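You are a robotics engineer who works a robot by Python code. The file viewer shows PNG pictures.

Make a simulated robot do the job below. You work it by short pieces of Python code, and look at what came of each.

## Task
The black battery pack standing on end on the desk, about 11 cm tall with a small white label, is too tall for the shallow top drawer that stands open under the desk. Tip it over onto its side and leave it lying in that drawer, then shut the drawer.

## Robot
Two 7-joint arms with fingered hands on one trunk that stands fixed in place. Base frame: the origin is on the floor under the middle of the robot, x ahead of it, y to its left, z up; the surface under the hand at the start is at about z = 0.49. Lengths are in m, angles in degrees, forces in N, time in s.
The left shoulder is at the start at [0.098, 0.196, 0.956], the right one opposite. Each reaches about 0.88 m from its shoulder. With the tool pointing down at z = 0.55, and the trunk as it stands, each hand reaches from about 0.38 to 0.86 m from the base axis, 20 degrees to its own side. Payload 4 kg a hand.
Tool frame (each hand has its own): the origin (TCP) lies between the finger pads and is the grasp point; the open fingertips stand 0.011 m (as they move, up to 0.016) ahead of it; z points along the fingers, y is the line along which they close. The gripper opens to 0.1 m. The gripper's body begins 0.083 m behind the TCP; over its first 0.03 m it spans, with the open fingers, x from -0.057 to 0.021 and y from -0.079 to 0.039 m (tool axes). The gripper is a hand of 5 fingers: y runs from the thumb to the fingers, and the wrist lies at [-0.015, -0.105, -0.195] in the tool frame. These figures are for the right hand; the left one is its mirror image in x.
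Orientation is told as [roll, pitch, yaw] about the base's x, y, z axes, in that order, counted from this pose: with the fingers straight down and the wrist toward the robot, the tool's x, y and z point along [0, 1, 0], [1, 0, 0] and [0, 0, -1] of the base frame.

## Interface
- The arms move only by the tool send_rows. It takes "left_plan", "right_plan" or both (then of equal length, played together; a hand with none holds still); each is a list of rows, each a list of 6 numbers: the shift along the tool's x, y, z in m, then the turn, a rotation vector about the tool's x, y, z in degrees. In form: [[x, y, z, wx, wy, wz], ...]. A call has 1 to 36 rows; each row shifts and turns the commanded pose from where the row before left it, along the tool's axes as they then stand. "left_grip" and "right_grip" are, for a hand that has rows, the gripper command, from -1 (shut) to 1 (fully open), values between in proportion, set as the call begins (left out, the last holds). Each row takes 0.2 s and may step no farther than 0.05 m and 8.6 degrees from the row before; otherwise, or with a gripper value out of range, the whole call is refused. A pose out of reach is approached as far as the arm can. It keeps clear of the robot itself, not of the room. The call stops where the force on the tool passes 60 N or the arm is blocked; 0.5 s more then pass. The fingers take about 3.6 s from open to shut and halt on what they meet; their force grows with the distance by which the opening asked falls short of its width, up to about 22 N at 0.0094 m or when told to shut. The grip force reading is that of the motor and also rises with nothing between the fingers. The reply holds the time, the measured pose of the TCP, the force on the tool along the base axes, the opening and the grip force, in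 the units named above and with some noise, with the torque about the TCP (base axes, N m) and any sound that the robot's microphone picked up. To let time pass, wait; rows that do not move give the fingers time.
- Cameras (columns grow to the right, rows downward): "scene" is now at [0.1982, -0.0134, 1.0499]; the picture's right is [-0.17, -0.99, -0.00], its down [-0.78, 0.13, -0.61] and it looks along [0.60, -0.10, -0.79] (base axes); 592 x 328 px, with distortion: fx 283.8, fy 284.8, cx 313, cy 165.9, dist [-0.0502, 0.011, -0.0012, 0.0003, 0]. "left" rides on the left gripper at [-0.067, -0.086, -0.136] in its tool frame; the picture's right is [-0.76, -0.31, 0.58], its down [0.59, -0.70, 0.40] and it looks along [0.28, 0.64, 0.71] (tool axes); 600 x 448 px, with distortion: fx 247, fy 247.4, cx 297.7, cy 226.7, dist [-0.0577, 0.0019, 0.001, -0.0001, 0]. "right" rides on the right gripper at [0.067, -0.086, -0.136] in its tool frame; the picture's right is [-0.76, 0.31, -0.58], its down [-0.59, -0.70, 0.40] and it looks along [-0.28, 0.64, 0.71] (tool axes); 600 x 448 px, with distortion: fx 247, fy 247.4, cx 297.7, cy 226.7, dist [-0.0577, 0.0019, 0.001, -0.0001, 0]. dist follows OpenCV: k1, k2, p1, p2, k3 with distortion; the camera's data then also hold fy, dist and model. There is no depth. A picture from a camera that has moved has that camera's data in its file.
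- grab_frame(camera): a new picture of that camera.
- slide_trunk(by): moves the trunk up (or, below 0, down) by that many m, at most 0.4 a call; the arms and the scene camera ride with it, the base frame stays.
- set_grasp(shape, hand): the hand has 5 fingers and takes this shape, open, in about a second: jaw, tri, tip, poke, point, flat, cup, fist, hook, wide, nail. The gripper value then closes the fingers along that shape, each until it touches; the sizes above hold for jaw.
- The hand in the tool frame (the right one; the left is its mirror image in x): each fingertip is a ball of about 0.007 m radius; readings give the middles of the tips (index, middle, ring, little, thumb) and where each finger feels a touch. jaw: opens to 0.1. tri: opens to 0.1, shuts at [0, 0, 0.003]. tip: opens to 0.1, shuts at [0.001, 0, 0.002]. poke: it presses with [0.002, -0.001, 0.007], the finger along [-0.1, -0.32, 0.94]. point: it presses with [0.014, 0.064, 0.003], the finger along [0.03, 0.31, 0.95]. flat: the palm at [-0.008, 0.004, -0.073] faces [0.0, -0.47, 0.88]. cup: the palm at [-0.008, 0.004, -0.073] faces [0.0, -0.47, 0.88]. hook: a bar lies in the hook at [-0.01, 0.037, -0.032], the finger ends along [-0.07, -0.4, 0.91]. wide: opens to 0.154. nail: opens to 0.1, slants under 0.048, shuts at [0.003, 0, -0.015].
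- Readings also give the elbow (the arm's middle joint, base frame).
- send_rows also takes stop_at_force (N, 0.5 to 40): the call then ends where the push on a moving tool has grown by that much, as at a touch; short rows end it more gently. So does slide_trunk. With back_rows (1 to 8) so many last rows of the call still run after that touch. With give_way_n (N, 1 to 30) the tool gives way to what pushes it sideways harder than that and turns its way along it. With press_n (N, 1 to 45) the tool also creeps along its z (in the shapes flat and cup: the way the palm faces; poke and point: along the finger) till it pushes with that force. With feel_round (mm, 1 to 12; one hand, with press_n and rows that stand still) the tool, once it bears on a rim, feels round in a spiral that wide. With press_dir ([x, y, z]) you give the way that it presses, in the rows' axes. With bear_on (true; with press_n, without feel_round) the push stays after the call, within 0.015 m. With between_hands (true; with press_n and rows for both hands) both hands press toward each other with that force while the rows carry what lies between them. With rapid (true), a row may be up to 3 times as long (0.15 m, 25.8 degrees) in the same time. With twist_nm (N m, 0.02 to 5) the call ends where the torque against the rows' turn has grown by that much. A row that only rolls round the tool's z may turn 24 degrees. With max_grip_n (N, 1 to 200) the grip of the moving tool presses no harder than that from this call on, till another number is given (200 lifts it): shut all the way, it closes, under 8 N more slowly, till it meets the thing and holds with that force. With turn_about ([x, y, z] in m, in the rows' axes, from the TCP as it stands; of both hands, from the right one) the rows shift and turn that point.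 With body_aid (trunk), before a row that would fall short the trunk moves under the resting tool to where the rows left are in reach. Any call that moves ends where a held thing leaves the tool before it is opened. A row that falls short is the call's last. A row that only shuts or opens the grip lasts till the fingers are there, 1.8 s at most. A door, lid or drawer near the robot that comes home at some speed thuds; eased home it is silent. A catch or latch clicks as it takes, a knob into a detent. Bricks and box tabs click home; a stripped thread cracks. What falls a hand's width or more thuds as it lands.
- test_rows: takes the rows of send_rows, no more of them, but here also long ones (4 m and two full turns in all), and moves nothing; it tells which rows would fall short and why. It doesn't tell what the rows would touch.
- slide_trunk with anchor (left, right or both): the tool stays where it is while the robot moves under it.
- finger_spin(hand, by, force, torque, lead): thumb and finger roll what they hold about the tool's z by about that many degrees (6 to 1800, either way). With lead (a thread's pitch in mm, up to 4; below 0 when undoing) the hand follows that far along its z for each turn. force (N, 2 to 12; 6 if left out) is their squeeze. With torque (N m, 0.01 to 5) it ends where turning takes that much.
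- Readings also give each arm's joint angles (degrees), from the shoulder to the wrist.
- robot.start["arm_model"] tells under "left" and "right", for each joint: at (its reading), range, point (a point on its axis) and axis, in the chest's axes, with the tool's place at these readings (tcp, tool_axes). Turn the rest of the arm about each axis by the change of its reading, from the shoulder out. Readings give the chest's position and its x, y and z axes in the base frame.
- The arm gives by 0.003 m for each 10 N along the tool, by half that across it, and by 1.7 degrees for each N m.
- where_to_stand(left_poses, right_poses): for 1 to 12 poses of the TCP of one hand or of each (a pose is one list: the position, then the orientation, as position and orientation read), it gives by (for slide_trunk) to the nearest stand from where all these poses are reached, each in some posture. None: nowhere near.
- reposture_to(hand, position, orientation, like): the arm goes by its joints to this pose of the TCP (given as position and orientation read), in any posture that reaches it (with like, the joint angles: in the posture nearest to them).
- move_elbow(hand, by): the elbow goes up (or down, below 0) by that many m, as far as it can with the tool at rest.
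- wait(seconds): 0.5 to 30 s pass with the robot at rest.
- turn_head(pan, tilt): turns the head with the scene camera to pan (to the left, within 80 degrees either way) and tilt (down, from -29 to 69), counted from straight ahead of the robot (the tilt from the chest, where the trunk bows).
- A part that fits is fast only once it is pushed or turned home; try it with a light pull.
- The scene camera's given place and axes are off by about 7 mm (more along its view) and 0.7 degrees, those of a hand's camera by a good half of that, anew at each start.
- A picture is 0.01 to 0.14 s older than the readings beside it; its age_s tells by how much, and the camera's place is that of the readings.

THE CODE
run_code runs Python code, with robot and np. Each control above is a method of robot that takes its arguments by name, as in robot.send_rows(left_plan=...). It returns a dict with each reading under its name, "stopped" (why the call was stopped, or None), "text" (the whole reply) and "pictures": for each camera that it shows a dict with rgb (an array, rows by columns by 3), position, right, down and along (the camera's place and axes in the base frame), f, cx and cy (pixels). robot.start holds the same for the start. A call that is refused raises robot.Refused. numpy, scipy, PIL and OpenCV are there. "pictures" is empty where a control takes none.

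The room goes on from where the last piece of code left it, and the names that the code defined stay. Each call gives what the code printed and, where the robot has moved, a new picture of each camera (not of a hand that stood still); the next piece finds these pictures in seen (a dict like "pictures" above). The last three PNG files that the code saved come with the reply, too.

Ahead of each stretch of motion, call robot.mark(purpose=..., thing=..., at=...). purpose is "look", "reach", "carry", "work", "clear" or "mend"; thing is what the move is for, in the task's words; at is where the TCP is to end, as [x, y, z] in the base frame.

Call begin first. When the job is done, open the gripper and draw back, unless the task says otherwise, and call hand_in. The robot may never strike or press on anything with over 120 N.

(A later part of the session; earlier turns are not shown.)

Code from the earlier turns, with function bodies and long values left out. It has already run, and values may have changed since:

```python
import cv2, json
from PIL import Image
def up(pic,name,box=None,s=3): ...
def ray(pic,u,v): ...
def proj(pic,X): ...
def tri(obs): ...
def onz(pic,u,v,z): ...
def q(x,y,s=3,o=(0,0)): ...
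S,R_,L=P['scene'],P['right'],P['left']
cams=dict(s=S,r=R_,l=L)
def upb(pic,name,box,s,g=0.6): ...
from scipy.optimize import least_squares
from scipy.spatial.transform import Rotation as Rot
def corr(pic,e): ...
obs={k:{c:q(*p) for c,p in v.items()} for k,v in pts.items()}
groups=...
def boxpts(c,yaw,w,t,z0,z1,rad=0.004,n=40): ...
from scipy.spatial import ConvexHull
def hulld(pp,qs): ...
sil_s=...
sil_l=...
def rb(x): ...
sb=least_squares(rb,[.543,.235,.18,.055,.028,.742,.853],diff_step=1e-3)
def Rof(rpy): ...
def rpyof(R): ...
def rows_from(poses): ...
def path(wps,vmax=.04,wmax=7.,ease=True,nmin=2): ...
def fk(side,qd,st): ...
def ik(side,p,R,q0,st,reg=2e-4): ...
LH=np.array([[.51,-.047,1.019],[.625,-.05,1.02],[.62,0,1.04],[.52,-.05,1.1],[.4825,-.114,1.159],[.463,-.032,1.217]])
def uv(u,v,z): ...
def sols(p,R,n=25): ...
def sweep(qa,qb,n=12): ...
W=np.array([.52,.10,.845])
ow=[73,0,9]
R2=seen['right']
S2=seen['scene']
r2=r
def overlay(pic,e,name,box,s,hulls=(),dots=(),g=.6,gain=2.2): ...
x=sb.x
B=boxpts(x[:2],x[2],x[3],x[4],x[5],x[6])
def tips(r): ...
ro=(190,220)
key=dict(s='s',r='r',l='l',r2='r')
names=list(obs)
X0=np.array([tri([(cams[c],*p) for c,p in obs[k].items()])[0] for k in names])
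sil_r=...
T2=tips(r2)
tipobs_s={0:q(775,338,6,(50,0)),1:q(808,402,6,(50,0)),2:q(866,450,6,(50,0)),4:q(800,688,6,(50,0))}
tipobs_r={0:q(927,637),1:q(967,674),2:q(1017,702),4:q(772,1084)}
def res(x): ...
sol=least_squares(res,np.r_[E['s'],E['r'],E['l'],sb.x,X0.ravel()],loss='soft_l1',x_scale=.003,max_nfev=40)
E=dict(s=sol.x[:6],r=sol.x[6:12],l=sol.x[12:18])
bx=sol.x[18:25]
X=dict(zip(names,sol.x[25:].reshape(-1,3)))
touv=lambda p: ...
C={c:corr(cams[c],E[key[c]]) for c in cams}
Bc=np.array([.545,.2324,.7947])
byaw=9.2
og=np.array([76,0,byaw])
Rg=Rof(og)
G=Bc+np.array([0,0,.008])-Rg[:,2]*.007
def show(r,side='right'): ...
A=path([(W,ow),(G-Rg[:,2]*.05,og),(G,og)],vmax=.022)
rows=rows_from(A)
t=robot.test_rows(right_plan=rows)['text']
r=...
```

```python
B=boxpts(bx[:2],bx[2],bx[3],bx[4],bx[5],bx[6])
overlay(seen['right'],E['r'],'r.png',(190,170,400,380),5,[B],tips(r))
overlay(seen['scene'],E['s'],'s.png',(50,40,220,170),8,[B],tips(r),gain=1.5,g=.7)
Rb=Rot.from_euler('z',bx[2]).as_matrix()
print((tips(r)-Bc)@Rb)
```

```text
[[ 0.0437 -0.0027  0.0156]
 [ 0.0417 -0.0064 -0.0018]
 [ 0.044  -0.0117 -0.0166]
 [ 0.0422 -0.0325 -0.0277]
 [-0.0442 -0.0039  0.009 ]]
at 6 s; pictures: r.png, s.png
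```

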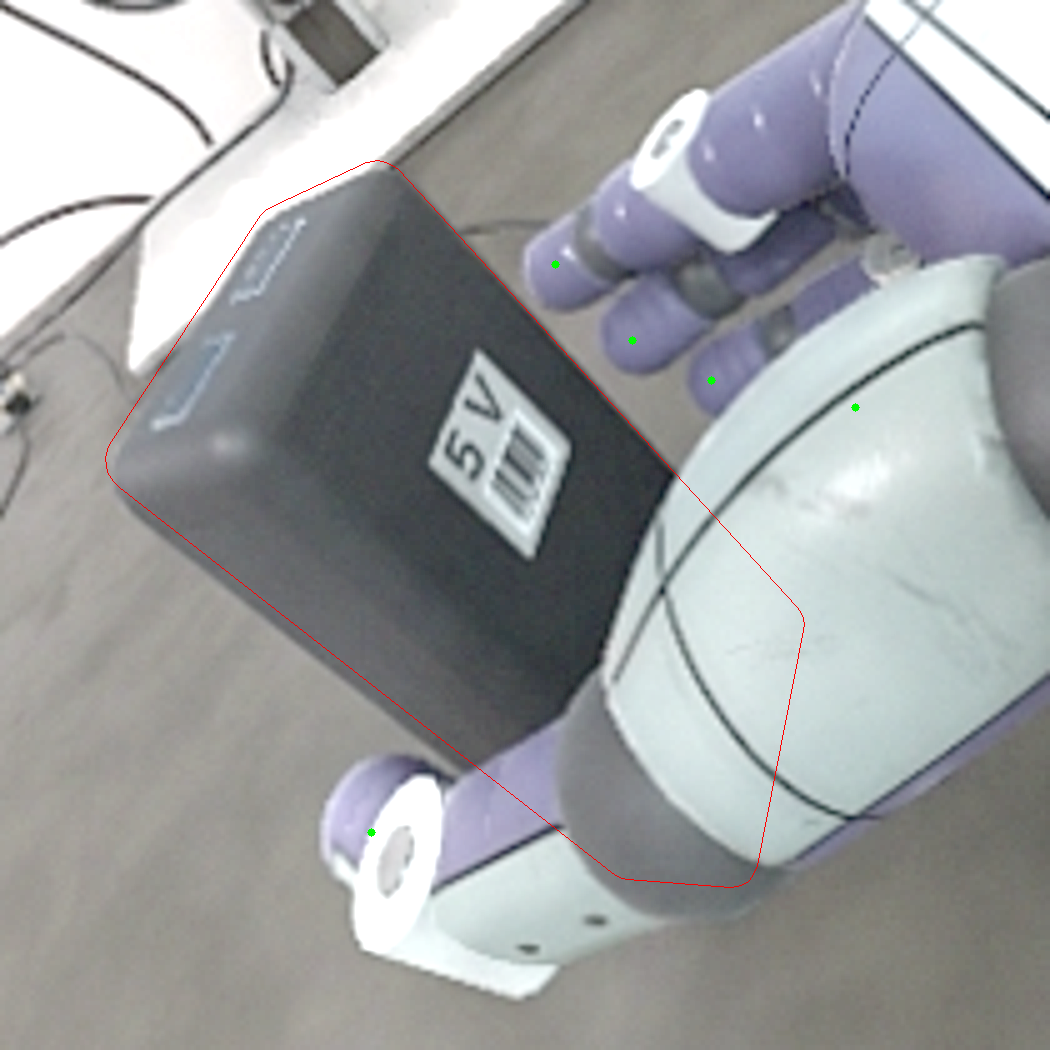

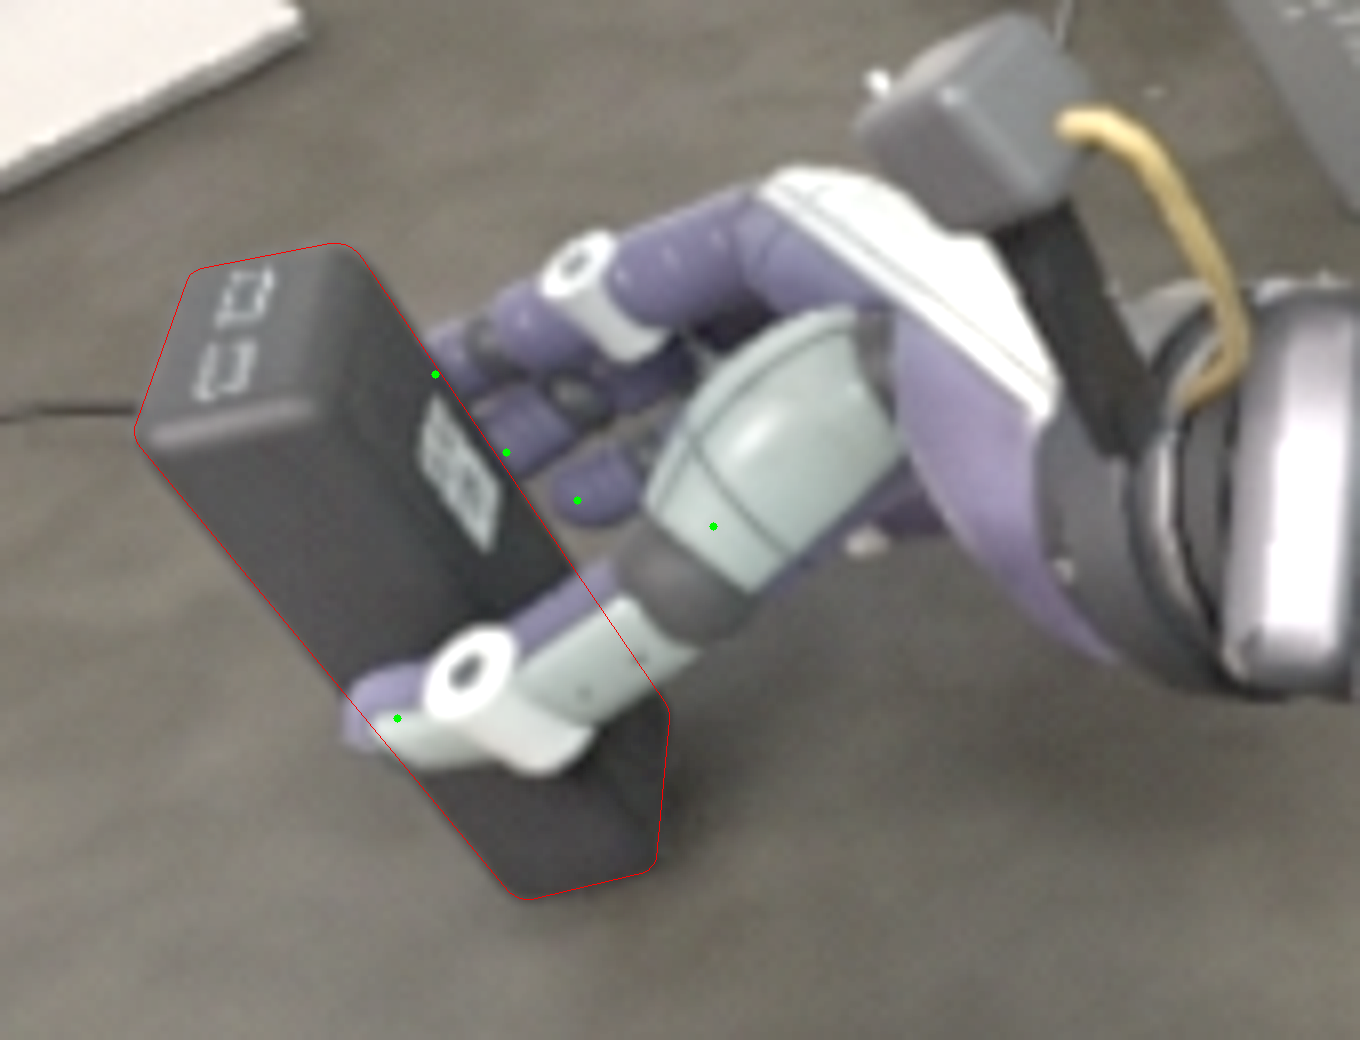

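```python
d=np.array([0,-.0007,.0045]);G2=G+Rg@d
robot.mark(purpose='reach',thing='black battery pack',at=G2.tolist())
r=robot.send_rows(right_plan=[[*map(float,d),0,0,0]]+[[0]*6]*6,right_grip=-1,max_grip_n=18);show(r)
print((tips(r)-Bc)@Rb)
overlay(r['pictures']['right'],E['r'],'r.png',(190,170,400,380),5,[B],tips(r))
overlay(r['pictures']['scene'],E['s'],'s.png',(50,40,220,170),8,[B],tips(r),gain=1.5,g=.7)
```

```text
t 8.2 stopped None
right_position: [0.5444, 0.2299, 0.8032]
right_orientation: [75.8, 0.0, 9.2]
right_contact_force: [-0.4, -0.3, -0.1]
right_mean force: [0.19, 0.07, 0.08]
right_wrist_torque: [-0.03, -0.04, -0.01]
right_gripper_width: 0.0452
right_grasp_force: 17.8
right_shape: jaw
right_fingertips: [[0.0057, 0.0258, 0.0038], [-0.0108, 0.0262, 0.0033], [-0.0269, 0.0255, 0.0012], [-0.0433, 0.0449, -0.0168], [0.0005, -0.0337, 0.0035]]
right_touch: [[0.0066, 0.0213, 0.0037], [-0.0108, 0.0209, 0.0027], [-0.0261, 0.0206, 0.0004], -, [0.0007, -0.0291, 0.0028]]
right_joint angles: [75.9, 19.6, -76.9, 105.3, 20.6, -27.8, 125.0]
right_elbow: [0.3932, -0.2825, 0.8044]
right joints allow a turn about the tool's z of: [160.0, -360.0]
[[ 0.0248  0.0029  0.0131]
 [ 0.0252 -0.0017 -0.0028]
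 [ 0.0246 -0.0077 -0.0179]
 [ 0.0441 -0.029  -0.0294]
 [-0.0347  0.0009  0.0081]]
Traceback (most recent call last):
  File "code13", line 6, in <module>
    overlay(r['pictures']['right'],E['r'],'r.png',(190,170,400,380),5,[B],tips(r))
            ~~~~~~~~~~~~~^^^^^^^^^
KeyError: 'right'
at 8 s; pictures: scene, right
```

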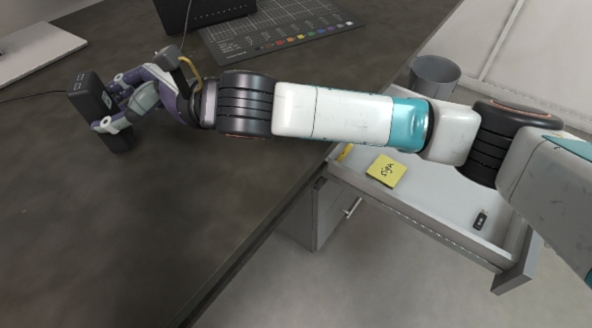

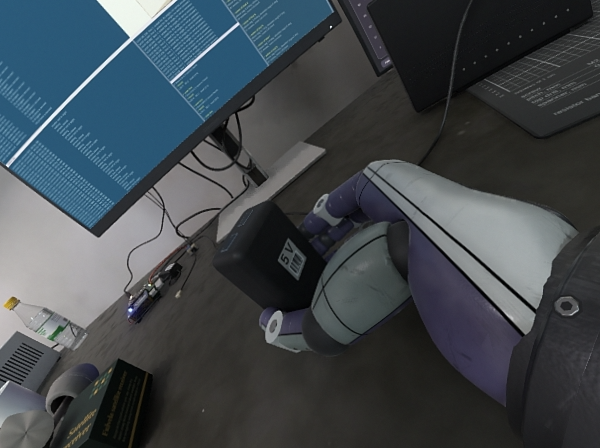

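```python
rG=r;RG=seen['right']
overlay(seen['right'],E['r'],'r.png',(190,170,400,380),5,[B],tips(r))
overlay(seen['scene'],E['s'],'s.png',(50,40,220,170),8,[B],tips(r),gain=1.5,g=.7)
PL=uv(.10,.685,.51);opl=np.array([-14,0,byaw])
print(PL)
wps=[(G2,og),(G2+[0,-.004,.025],og),([.515,.12,.842],[76,0,byaw]),([.495,-.05,.848],[66,0,byaw]),([.51,-.24,.83],[32,0,byaw]),([.545,-.38,.71],[-2,0,byaw]),(PL+[0,0,.11],opl),(PL+[0,0,.045],opl)]
A=path(wps,vmax=.034,wmax=6.5);rows=rows_from(A);print(len(rows))
print(robot.test_rows(right_plan=rows)['text'])
qq=np.array(r['right_joint angles'])
Bt=(B-np.array(r['right_position']))@Rof(r['right_orientation'])
for p,R in A:
    qq,e=ik('right',p,R,qq,r,reg=1e-3);J=fk('right',qq,r)[2]
    cam=p+R@[.067,-.086,-.136];kn=p+R@[.02,.05,-.06];Bw=p+Bt@R.T
    print(p.round(3),rpyof(R)[0].round(0),qq.round(0),'elb',J[3].round(2),'d',[round(float(np.linalg.norm(LH-x,axis=1).min()),3) for x in(cam,J[5],kn)],'bz',Bw[:,2].min().round(3),'bu',((Bw[:,0]+Bw[:,1]).max()/2**.5).round(3))
```

```text
[ 0.5551 -0.4137  0.51  ]
28
every row is in reach
right fingertips at the last pose, as now bent (base frame): [[0.58, -0.404, 0.55], [0.583, -0.42, 0.555], [0.584, -0.435, 0.561], [0.606, -0.444, 0.581], [0.522, -0.419, 0.552]]
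[0.545 0.23  0.803] 76.0 [ 76.  20. -77. 105.  21. -28. 125.] elb [ 0.39 -0.28  0.8 ] d [0.192, 0.2, 0.275] bz 0.739 bu 0.576
[0.545 0.229 0.814] 76.0 [ 77.  20. -77. 106.  22. -29. 125.] elb [ 0.4  -0.28  0.81] d [0.185, 0.189, 0.267] bz 0.75 bu 0.575
[0.543 0.219 0.832] 76.0 [ 79.  22. -76. 108.  24. -30. 126.] elb [ 0.4  -0.29  0.82] d [0.168, 0.17, 0.247] bz 0.768 bu 0.567
[0.534 0.188 0.838] 76.0 [ 79.  27. -76. 114.  25. -30. 126.] elb [ 0.39 -0.33  0.82] d [0.142, 0.159, 0.223] bz 0.773 bu 0.538
[0.524 0.156 0.84 ] 76.0 [ 79.  33. -76. 119.  27. -29. 126.] elb [ 0.38 -0.36  0.83] d [0.122, 0.158, 0.204] bz 0.776 bu 0.509
[0.516 0.124 0.842] 76.0 [ 79.  39. -76. 123.  28. -27. 126.] elb [ 0.36 -0.39  0.84] d [0.109, 0.163, 0.188] bz 0.778 bu 0.48
[0.51  0.091 0.844] 76.0 [ 81.  45. -77. 126.  31. -24. 125.] elb [ 0.34 -0.42  0.85] d [0.102, 0.173, 0.177] bz 0.779 bu 0.453
[0.505 0.059 0.845] 74.0 [ 84.  52. -79. 128.  35. -21. 123.] elb [ 0.32 -0.45  0.87] d [0.104, 0.186, 0.16] bz 0.781 bu 0.427
[0.5   0.026 0.847] 72.0 [ 89.  58. -84. 130.  40. -17. 119.] elb [ 0.3  -0.47  0.9 ] d [0.113, 0.201, 0.146] bz 0.782 bu 0.401
[ 0.497 -0.007  0.848] 70.0 [ 98.  64. -93. 131.  49. -13. 111.] elb [ 0.28 -0.49  0.93] d [0.128, 0.219, 0.139] bz 0.782 bu 0.377
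[ 0.495 -0.04   0.848] 67.0 [ 111.   69. -106.  131.   65.  -10.   96.] elb [ 0.25 -0.5   0.96] d [0.145, 0.239, 0.139] bz 0.783 bu 0.353
[ 0.495 -0.074  0.848] 63.0 [ 111.   74. -103.  131.   92.  -14.   67.] elb [ 0.22 -0.52  0.96] d [0.164, 0.258, 0.147] bz 0.782 bu 0.331
[ 0.497 -0.107  0.846] 59.0 [ 111.   78. -100.  129.  103.  -21.   53.] elb [ 0.2  -0.52  0.96] d [0.181, 0.277, 0.161] bz 0.781 bu 0.311
[ 0.499 -0.14   0.844] 53.0 [112.  81. -99. 128. 106. -28.  46.] elb [ 0.18 -0.53  0.96] d [0.197, 0.294, 0.178] bz 0.78 bu 0.291
[ 0.502 -0.172  0.84 ] 46.0 [114.  83. -98. 126. 106. -35.  42.] elb [ 0.17 -0.53  0.96] d [0.212, 0.303, 0.197] bz 0.778 bu 0.273
[ 0.505 -0.202  0.836] 40.0 [115.  84. -97. 124. 105. -41.  39.] elb [ 0.16 -0.53  0.96] d [0.224, 0.308, 0.216] bz 0.777 bu 0.256
[ 0.509 -0.232  0.832] 34.0 [116.  86. -96. 123. 102. -46.  36.] elb [ 0.15 -0.53  0.96] d [0.236, 0.313, 0.236] bz 0.775 bu 0.239
[ 0.513 -0.261  0.823] 27.0 [117.  86. -96. 121.  99. -50.  33.] elb [ 0.15 -0.54  0.96] d [0.249, 0.32, 0.259] bz 0.77 bu 0.222
[ 0.519 -0.29   0.808] 21.0 [117.  87. -97. 120.  94. -52.  30.] elb [ 0.15 -0.54  0.96] d [0.262, 0.331, 0.284] bz 0.759 bu 0.208
[ 0.526 -0.315  0.788] 15.0 [116.  87. -98. 118.  89. -52.  28.] elb [ 0.15 -0.54  0.96] d [0.276, 0.342, 0.309] bz 0.744 bu 0.195
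[ 0.533 -0.339  0.765] 9.0 [114.  87. -99. 117.  83. -52.  27.] elb [ 0.15 -0.54  0.96] d [0.292, 0.356, 0.335] bz 0.726 bu 0.184
[ 0.539 -0.36   0.74 ] 4.0 [ 112.   86. -101.  116.   76.  -50.   27.] elb [ 0.15 -0.54  0.96] d [0.31, 0.37, 0.362] bz 0.706 bu 0.174
[ 0.544 -0.378  0.713] -1.0 [ 110.   85. -103.  115.   69.  -49.   28.] elb [ 0.16 -0.53  0.95] d [0.33, 0.381, 0.39] bz 0.684 bu 0.165
[ 0.549 -0.394  0.684] -7.0 [ 107.   84. -106.  114.   60.  -47.   31.] elb [ 0.16 -0.53  0.95] d [0.353, 0.388, 0.418] bz 0.661 bu 0.156
[ 0.553 -0.407  0.654] -12.0 [ 104.   82. -108.  113.   50.  -45.   36.] elb [ 0.17 -0.53  0.95] d [0.378, 0.397, 0.446] bz 0.635 bu 0.149
[ 0.555 -0.414  0.622] -14.0 [ 100.   80. -109.  110.   43.  -43.   41.] elb [ 0.18 -0.53  0.94] d [0.404, 0.412, 0.473] bz 0.605 bu 0.146
[ 0.555 -0.414  0.588] -14.0 [  96.   78. -110.  108.   37.  -39.   46.] elb [ 0.2  -0.52  0.93] d [0.428, 0.429, 0.498] bz 0.572 bu 0.146
[ 0.555 -0.414  0.566] -14.0 [  94.   76. -111.  106.   33.  -37.   50.] elb [ 0.2  -0.52  0.92] d [0.444, 0.442, 0.515] bz 0.55 bu 0.146
[ 0.555 -0.414  0.555] -14.0 [  92.   75. -111.  104.   31.  -36.   52.] elb [ 0.21 -0.52  0.92] d [0.453, 0.448, 0.523] bz 0.539 bu 0.146
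at 8 s; pictures: scene, r.png, s.png
```

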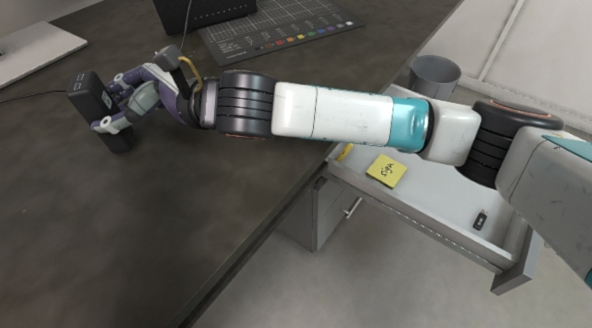

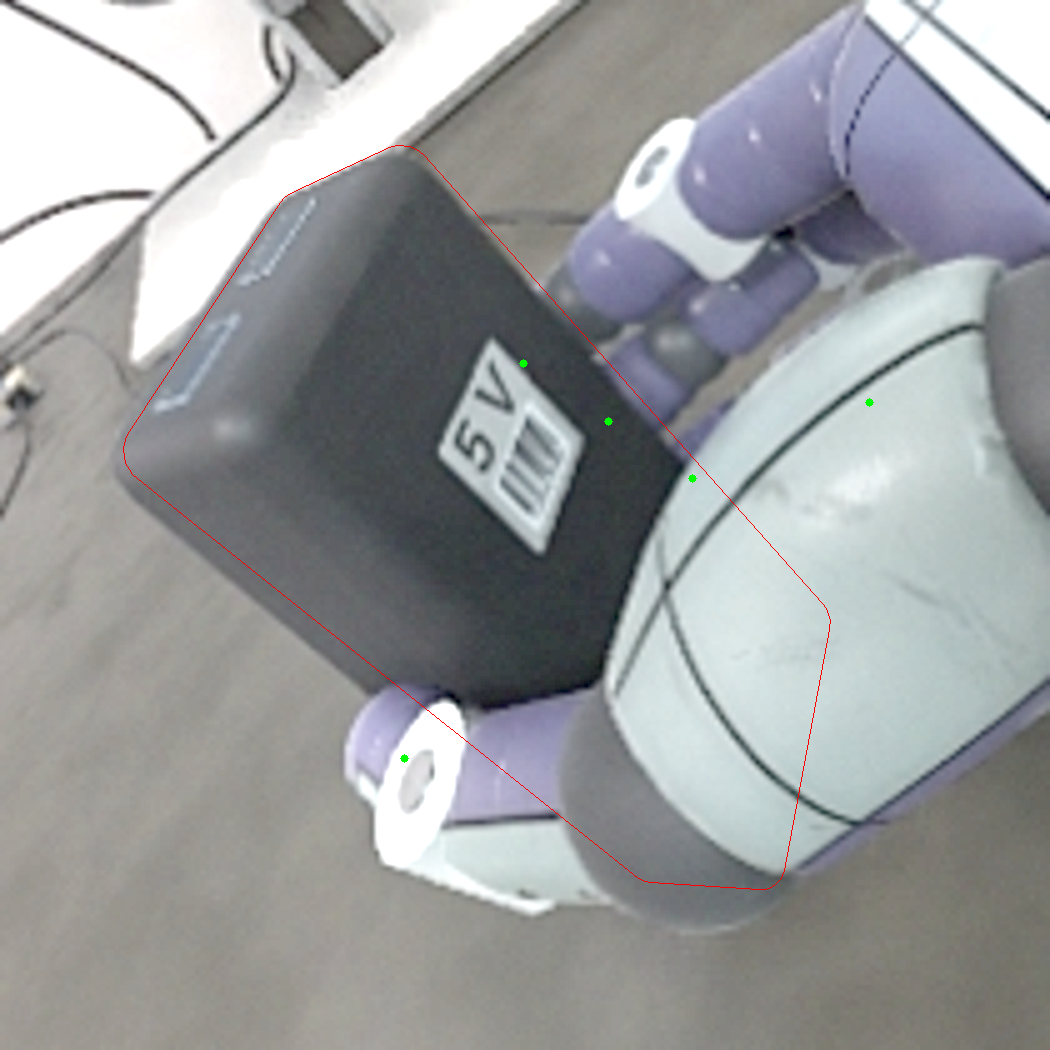

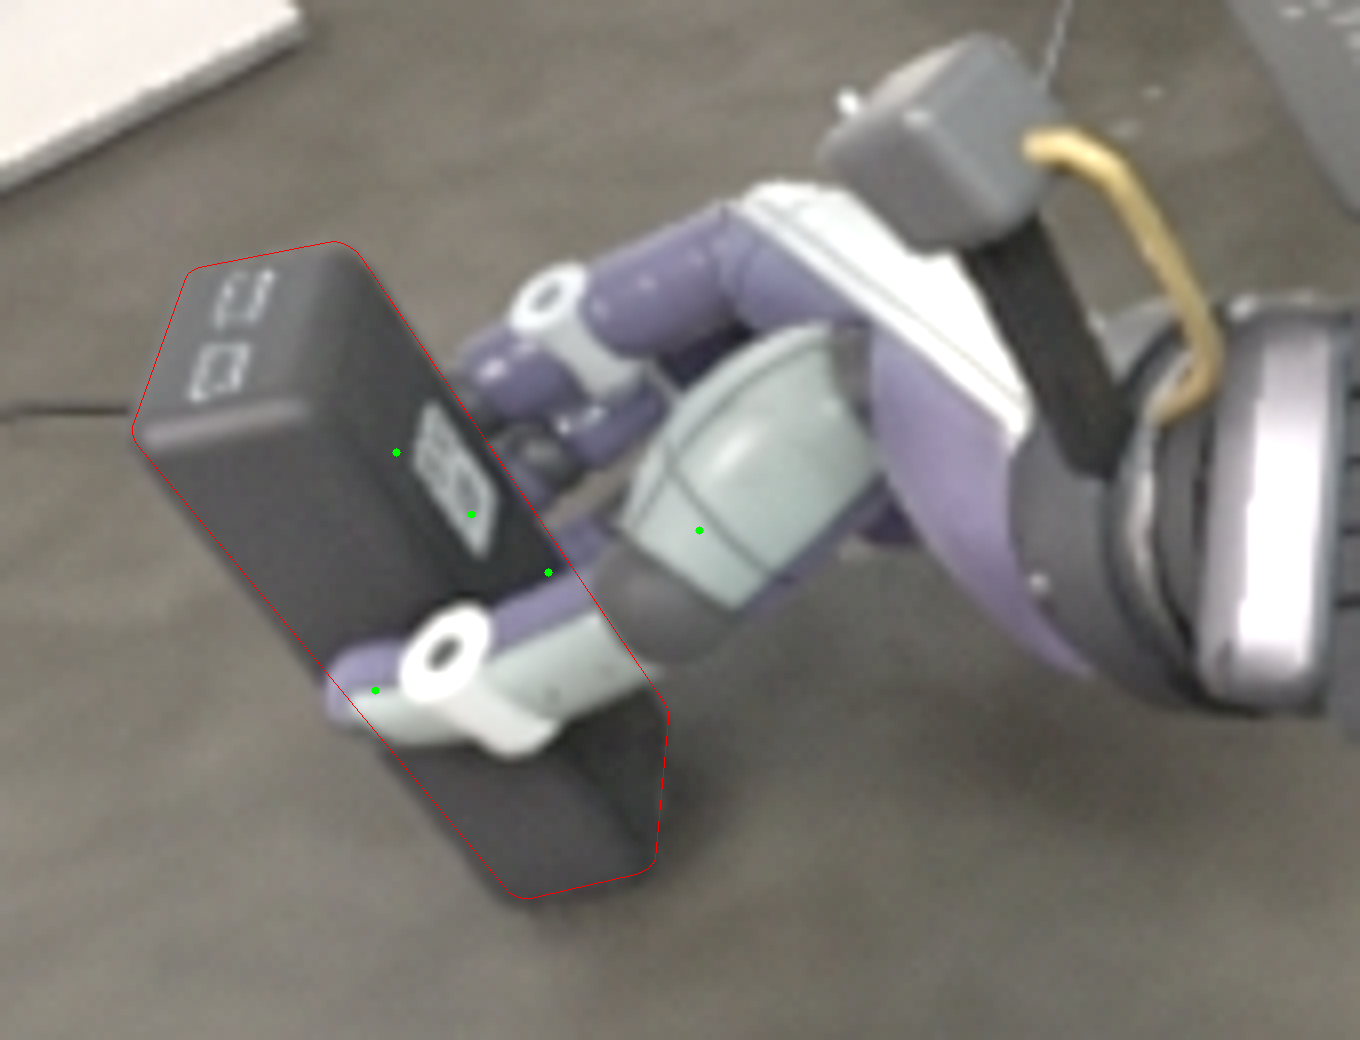

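```python
robot.mark(purpose='carry',thing='black battery pack',at=PL.tolist())
r=robot.send_rows(right_plan=rows);show(r)
cur=(PL+[0,0,.045],opl)
```

```text
t 15.1 stopped None
right_position: [0.5568, -0.414, 0.555]
right_orientation: [-14.2, -0.1, 9.4]
right_contact_force: [0.3, 0.8, -1.2]
right_wrist_torque: [0.0, -0.04, 0.02]
right_gripper_width: 0.042
right_grasp_force: 18.5
right_shape: jaw
right_fingertips: [[0.0064, 0.025, 0.0035], [-0.0109, 0.0243, 0.0029], [-0.0269, 0.0255, 0.0012], [-0.0426, 0.0479, -0.0184], [-0.0011, -0.0338, 0.003]]
right_touch: [[0.0057, 0.0204, 0.0037], [-0.0106, 0.0211, 0.0028], [-0.0273, 0.0198, 0.0004], -, [-0.0014, -0.0292, 0.0037]]
right_joint angles: [100.5, 74.3, -121.2, 104.5, 29.8, -35.0, 55.6]
right_elbow: [0.2138, -0.5159, 0.9312]
right joints allow a turn about the tool's z of: [150.0, -20.0]
at 15 s; pictures: scene, right
```

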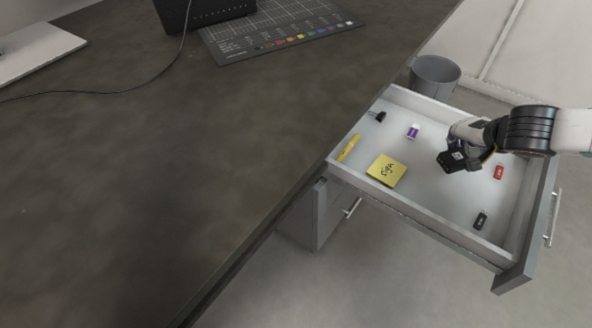

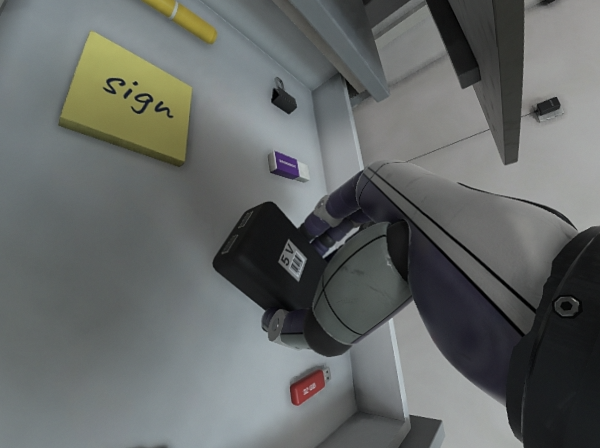

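```python
R3=seen['right']
Rp=Rof(opl);dn=Rp.T@np.array([0,0,-1.])
rows=[[*map(float,dn*s),0,0,0] for s in [.005]*8+[.004,.003]+[.002]*6]
robot.mark(purpose='carry',thing='black battery pack',at=[float(PL[0]),float(PL[1]),.505])
r=robot.send_rows(right_plan=rows,stop_at_force=4);show(r)
```

```text
t 18.2 stopped stopped in row 13 (right hand): the force on the tool changed by as much as was asked; the commanded pose now lies on the row's line, as far along as the tool got
right_position: [0.5561, -0.4123, 0.5079]
right_orientation: [-14.2, -0.1, 9.4]
right_contact_force: [-0.1, 0.8, 0.0]
right_wrist_torque: [0.01, 0.01, 0.02]
right_gripper_width: 0.0403
right_grasp_force: 17.8
right_shape: jaw
right_fingertips: [[0.0064, 0.025, 0.0035], [-0.0111, 0.0261, 0.0022], [-0.0269, 0.0255, 0.0012], [-0.0427, 0.0491, -0.0181], [-0.0011, -0.0338, 0.003]]
right_touch: [[0.0062, 0.0214, 0.0047], [-0.0113, 0.0214, 0.003], [-0.0272, 0.0206, 0.001], -, [-0.0006, -0.0286, 0.0032]]
right_joint angles: [93.6, 69.7, -121.2, 98.8, 20.5, -31.5, 65.8]
right_elbow: [0.2354, -0.5077, 0.9103]
right joints allow a turn about the tool's z of: [160.0, -20.0]
stopped in row 13 (right hand): the force on the tool changed by as much as was asked; the commanded pose now lies on the row's line, as far along as the tool got
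at 18 s; pictures: scene, right
```

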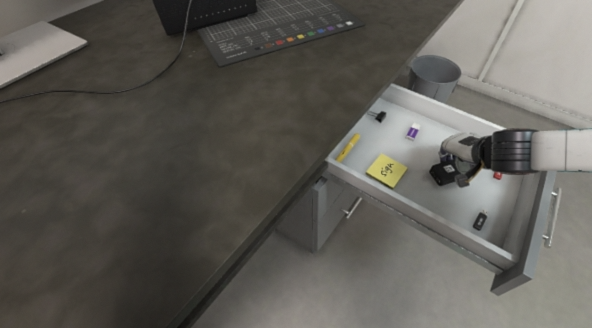

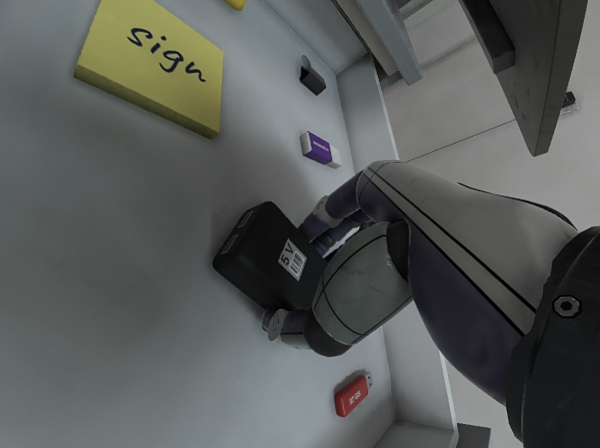

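```python
R4=seen['right'];rP=r
def onv(pic,u_,v_,vv):
    o,d=ray(pic,u_,v_);n=np.array([1,-1,0])/2**.5;return o+d*(vv-o@n)/(d@n)
print('lower handle',touv(onv(C['s'],*q(1044,652),.600)))
print('lower front bottom',touv(onv(C['s'],*q(950,755),.475)),touv(onv(C['s'],*q(955,570),.475)))
overlay(R3,E['r'],'r.png',(250,0,600,200),5,gain=1.3,g=.8)
overlay(R_,E['r'],'r2.png',(0,130,260,260),7,gain=1.3,g=.8)
overlay(S,E['s'],'s.png',(260,130,420,270),8,gain=1.3,g=.8)
```

```text
lower handle [0.3115 0.6    0.164 ]
lower front bottom [0.3575 0.475  0.0388] [0.3536 0.475  0.4568]
at 18 s; pictures: r.png, r2.png, s.png
```

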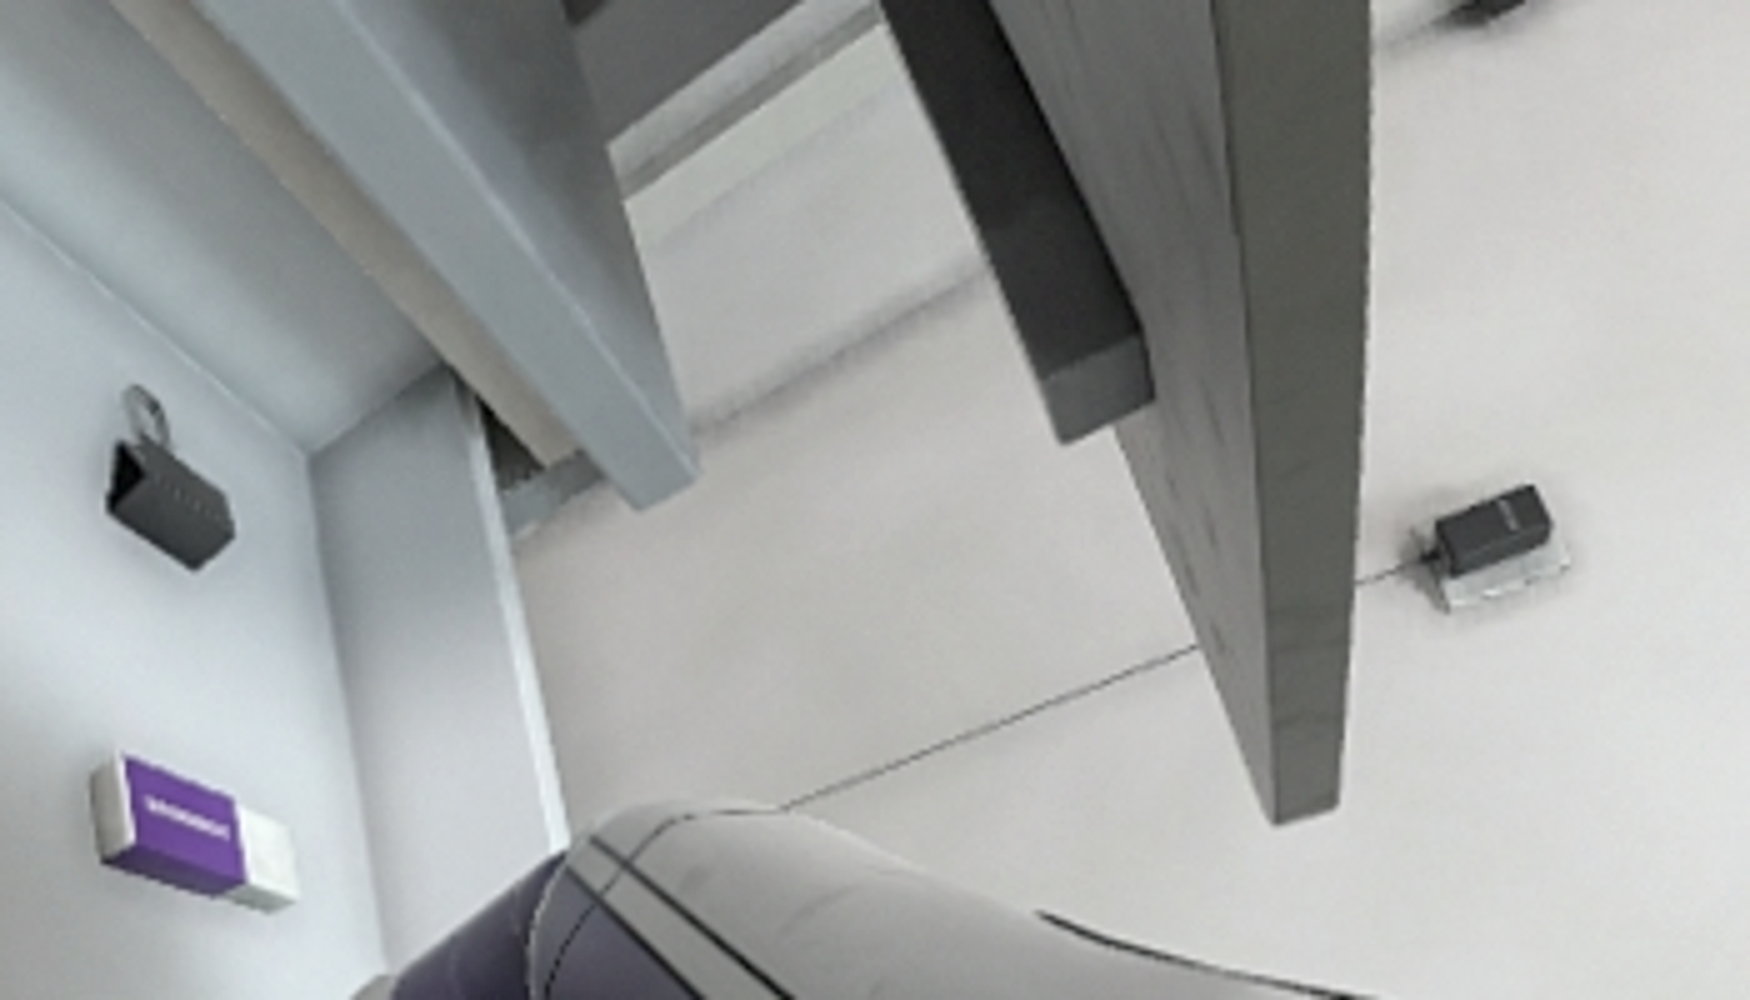

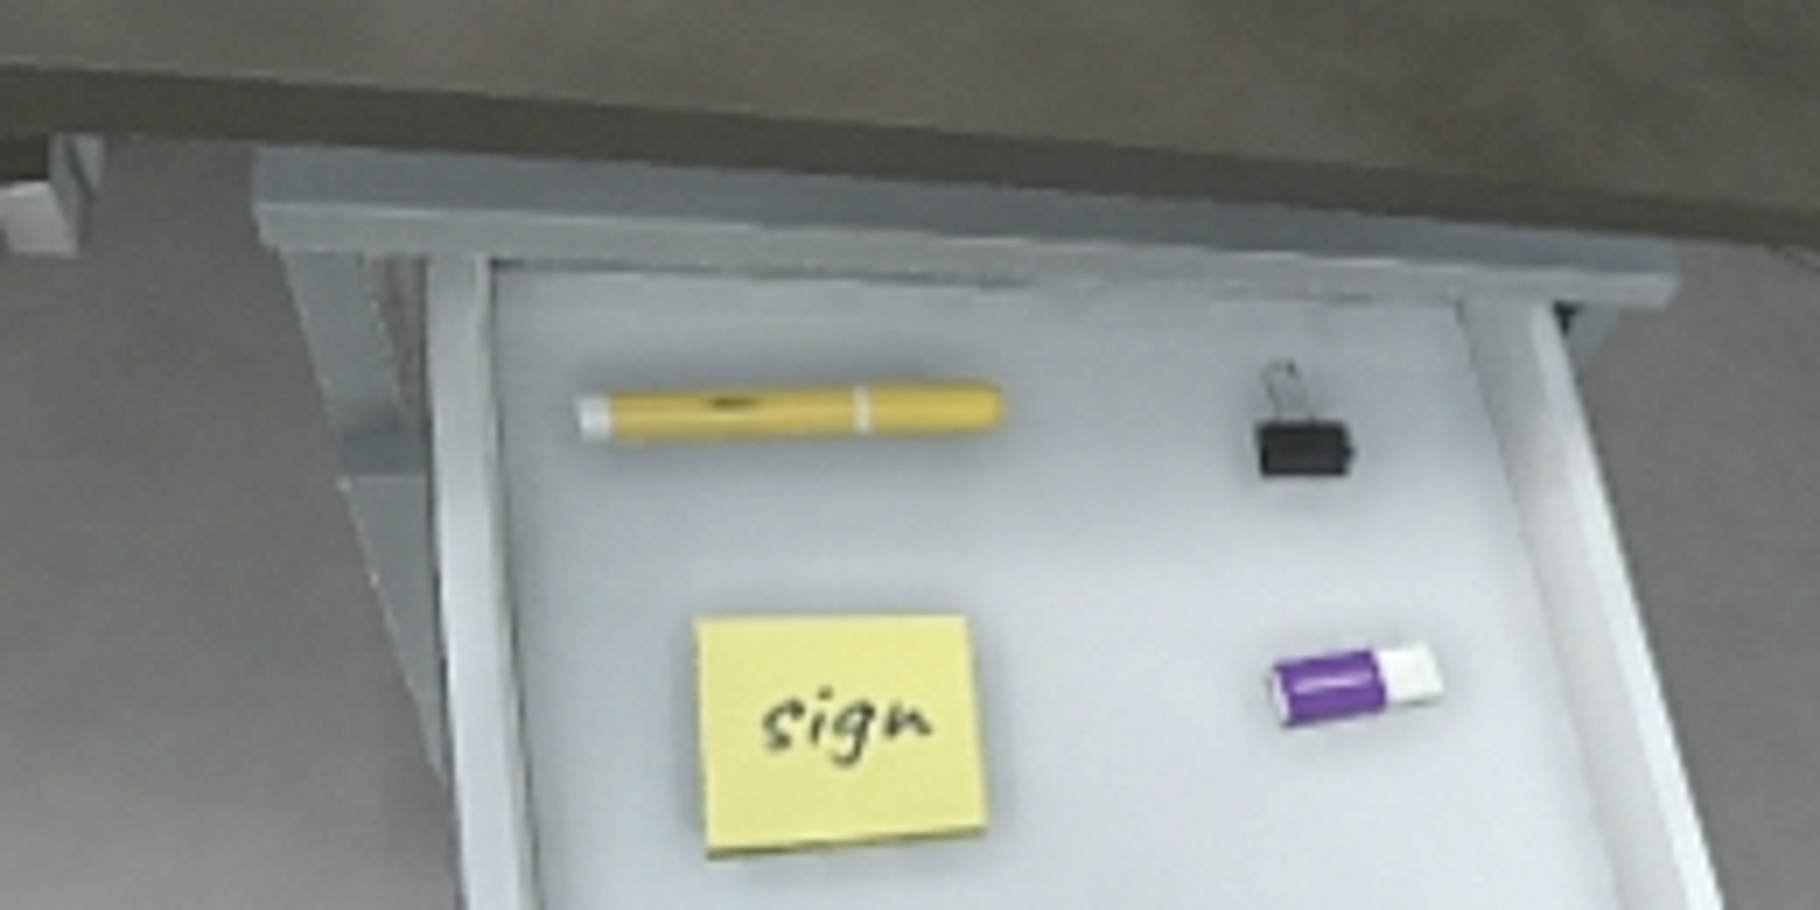

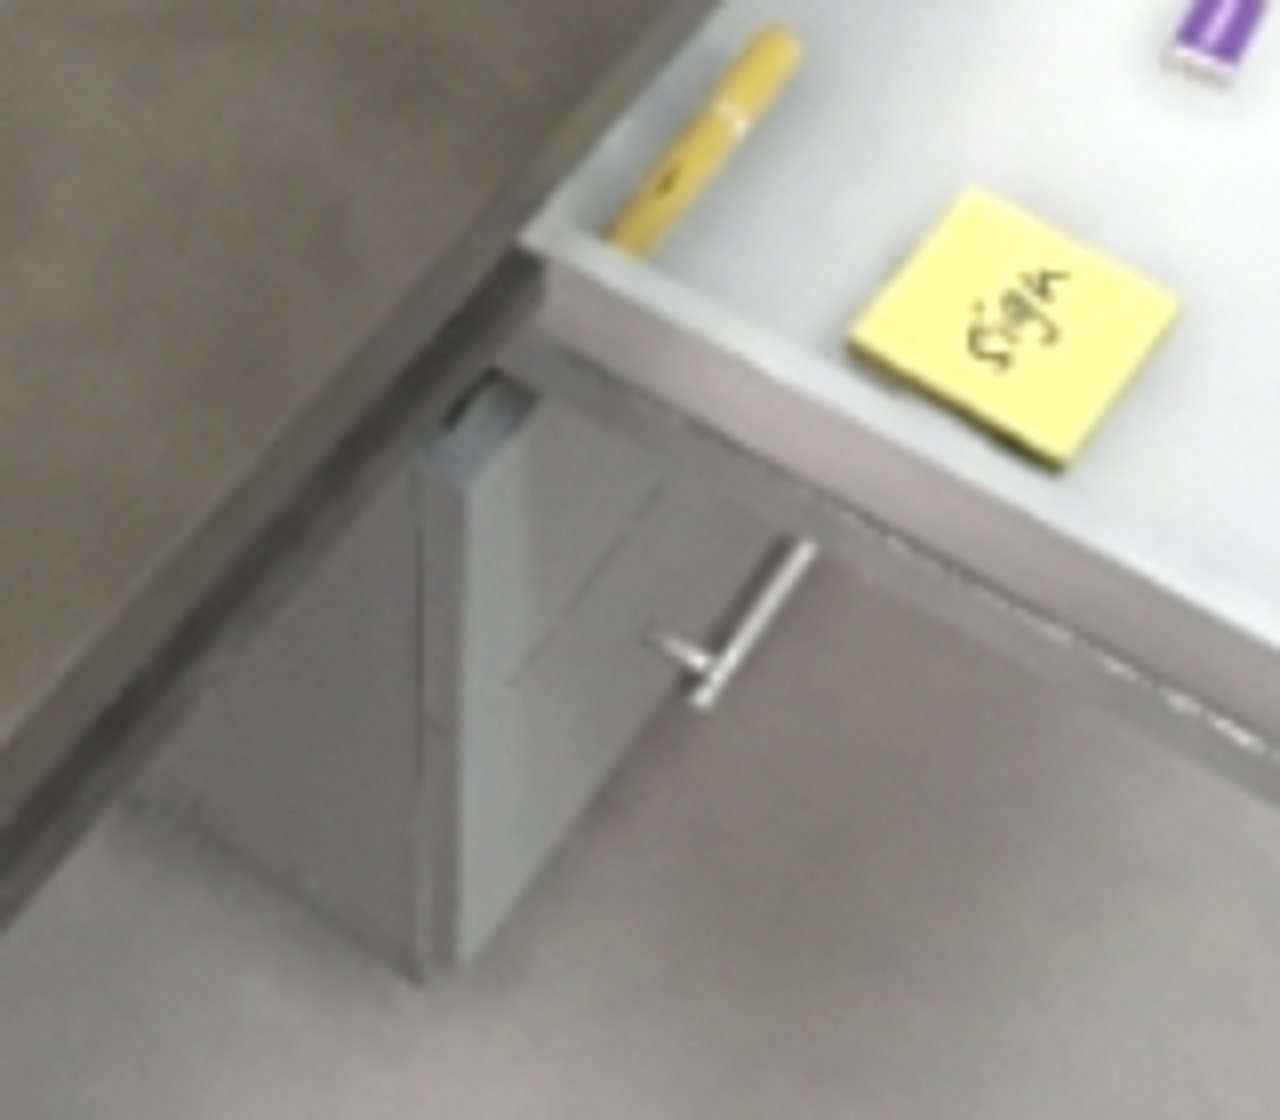

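```python
pc=np.array([PL[0],PL[1],.5075])
opush=np.array([0,-15,45.]);Rpu=Rof(opush)
PP=uv(-.198,.655,.474)
wps=[(pc,opl),(pc+[0,0,.045],opl),(uv(.045,.68,.612),[-10,-3,19]),(uv(-.08,.668,.622),[-4,-9,33]),(uv(-.185,.657,.575),[0,-14,43]),(PP,opush)]
A=path(wps,vmax=.036,wmax=6.5);rows=rows_from(A);print(len(rows))
push=[(PP+uv(s,0,0),Rpu) for s in np.linspace(.05,.5,10)]
print(robot.test_rows(right_plan=rows_from(A+push))['text'])
qq=np.array(r['right_joint angles'])
hp=np.array([[.007,.044,.003],[-.027,.044,.002],[-.043,.043,-.016],[0,-.044,.004],[.01,.053,-.03],[-.03,.053,-.03]])
for p,R in A+push:
    qq,e=ik('right',p,R,qq,r,reg=1e-3);J=fk('right',qq,r)[2]
    H=np.array([touv(x) for x in p+hp@R.T])
    dpan=np.hypot(np.maximum(0,np.abs(H[:,0]+.08)-.009),np.maximum(0,H[:,2]-.57)).min();dh=np.hypot(H[:,0]+.1275,H[:,2]-.5145).min()-.006
    print(touv(p).round(3),qq.round(0),round(e,3),'elb',touv(J[3]).round(2),'wr',touv(J[5]).round(2),round(dpan-.009,3),round(dh-.009,3))
```

```text
16
every row is in reach
right fingertips at the last pose, as now bent (base frame): [[0.69, -0.228, 0.476], [0.703, -0.239, 0.477], [0.713, -0.252, 0.479], [0.737, -0.25, 0.504], [0.655, -0.273, 0.462]]
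[0.1   0.685 0.507] [  94.   70. -121.   99.   21.  -31.   66.] 0.0 elb [-0.19  0.53  0.91] wr [0.03 0.6  0.7 ] 0.126 0.177
[0.1   0.685 0.519] [  96.   71. -122.  100.   23.  -32.   64.] 0.0 elb [-0.2   0.52  0.92] wr [0.03 0.6  0.71] 0.126 0.176
[0.1   0.685 0.542] [  99.   73. -122.  103.   27.  -34.   59.] 0.001 elb [-0.21  0.52  0.93] wr [0.03 0.6  0.73] 0.126 0.178
[0.093 0.684 0.574] [ 104.   77. -123.  107.   34.  -34.   50.] 0.001 elb [-0.23  0.51  0.94] wr [0.02 0.6  0.77] 0.118 0.176
[0.07  0.682 0.599] [ 108.   85. -122.  109.   45.  -30.   34.] 0.003 elb [-0.27  0.49  0.94] wr [-0.01  0.6   0.79] 0.096 0.163
[0.039 0.679 0.613] [ 109.   92. -120.  109.   63.  -25.    9.] 0.005 elb [-0.3   0.46  0.94] wr [-0.06  0.61  0.8 ] 0.07 0.142
[0.005 0.676 0.618] [ 110.   98. -121.  107.   87.  -23.  -19.] 0.007 elb [-0.33  0.44  0.94] wr [-0.1   0.62  0.8 ] 0.044 0.117
[-0.029  0.673  0.62 ] [ 117.  103. -125.  104.  107.  -28.  -45.] 0.005 elb [-0.34  0.41  0.93] wr [-0.15  0.63  0.8 ] 0.032 0.098
[-0.063  0.67   0.622] [ 124.  109. -129.  100.  119.  -36.  -62.] 0.002 elb [-0.36  0.39  0.91] wr [-0.19  0.64  0.8 ] 0.035 0.085
[-0.097  0.666  0.621] [ 128.  112. -130.   94.  125.  -45.  -74.] 0.001 elb [-0.36  0.37  0.9 ] wr [-0.23  0.65  0.8 ] 0.049 0.08
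[-0.13   0.663  0.612] [ 132.  114. -132.   88.  130.  -54.  -84.] 0.001 elb [-0.37  0.37  0.88] wr [-0.27  0.65  0.78] 0.039 0.081
[-0.16   0.66   0.598] [ 136.  115. -136.   80.  134.  -61.  -92.] 0.001 elb [-0.36  0.37  0.87] wr [-0.31  0.66  0.77] 0.035 0.076
[-0.185  0.657  0.575] [ 142.  114. -143.   71.  137.  -67. -100.] 0.002 elb [-0.36  0.37  0.86] wr [-0.33  0.67  0.74] 0.045 0.055
[-0.193  0.656  0.542] [ 160.  122. -147.   64.  123.  -76. -101.] 0.004 elb [-0.34  0.37  0.81] wr [-0.34  0.67  0.7 ] 0.052 0.027
[-0.197  0.655  0.508] [ 170.  127. -147.   57.  113.  -82. -103.] 0.025 elb [-0.31  0.37  0.77] wr [-0.35  0.67  0.67] 0.055 0.011
[-0.198  0.655  0.485] [ 170.  129. -147.   58.  111.  -79. -105.] 0.114 elb [-0.31  0.36  0.76] wr [-0.35  0.65  0.65] 0.056 0.015
[-0.198  0.655  0.474] [ 170.  130. -147.   58.  110.  -78. -106.] 0.16 elb [-0.31  0.35  0.75] wr [-0.35  0.65  0.65] 0.057 0.012
[-0.148  0.655  0.474] [ 170.  134. -147.   68.  106.  -74.  -99.] 0.205 elb [-0.3   0.34  0.74] wr [-0.3   0.64  0.65] 0.007 0.007
[-0.098  0.655  0.474] [ 170.  138. -147.   77.  101.  -69.  -92.] 0.316 elb [-0.3   0.32  0.72] wr [-0.26  0.63  0.65] 0.001 0.042
[-0.048  0.655  0.474] [ 170.  142. -147.   86.   96.  -65.  -86.] 0.49 elb [-0.29  0.3   0.71] wr [-0.22  0.61  0.65] -0.009 0.052
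[0.002 0.655 0.474] [ 170.  146. -147.   93.   92.  -62.  -81.] 0.72 elb [-0.28  0.28  0.69] wr [-0.19  0.59  0.66] 0.023 0.089
[0.052 0.655 0.474] [ 170.  147. -147.   97.   91.  -61.  -78.] 1.015 elb [-0.28  0.28  0.69] wr [-0.18  0.58  0.67] 0.073 0.134
[0.102 0.655 0.474] [ 170.  147. -147.  101.   91.  -61.  -74.] 1.367 elb [-0.28  0.28  0.69] wr [-0.16  0.58  0.69] 0.123 0.181
[0.152 0.655 0.474] [ 170.  147. -147.  104.   91.  -60.  -71.] 1.746 elb [-0.28  0.28  0.69] wr [-0.15  0.57  0.7 ] 0.173 0.229
[0.202 0.655 0.474] [ 170.  147. -147.  107.   90.  -60.  -68.] 2.141 elb [-0.28  0.28  0.69] wr [-0.14  0.57  0.71] 0.223 0.278
[0.252 0.655 0.474] [ 170.  147. -147.  110.   90.  -59.  -65.] 2.548 elb [-0.28  0.28  0.69] wr [-0.13  0.56  0.73] 0.273 0.328
[0.302 0.655 0.474] [ 170.  147. -147.  113.   90.  -58.  -62.] 2.964 elb [-0.28  0.28  0.69] wr [-0.13  0.56  0.74] 0.323 0.377
at 18 s; pictures: scene
```

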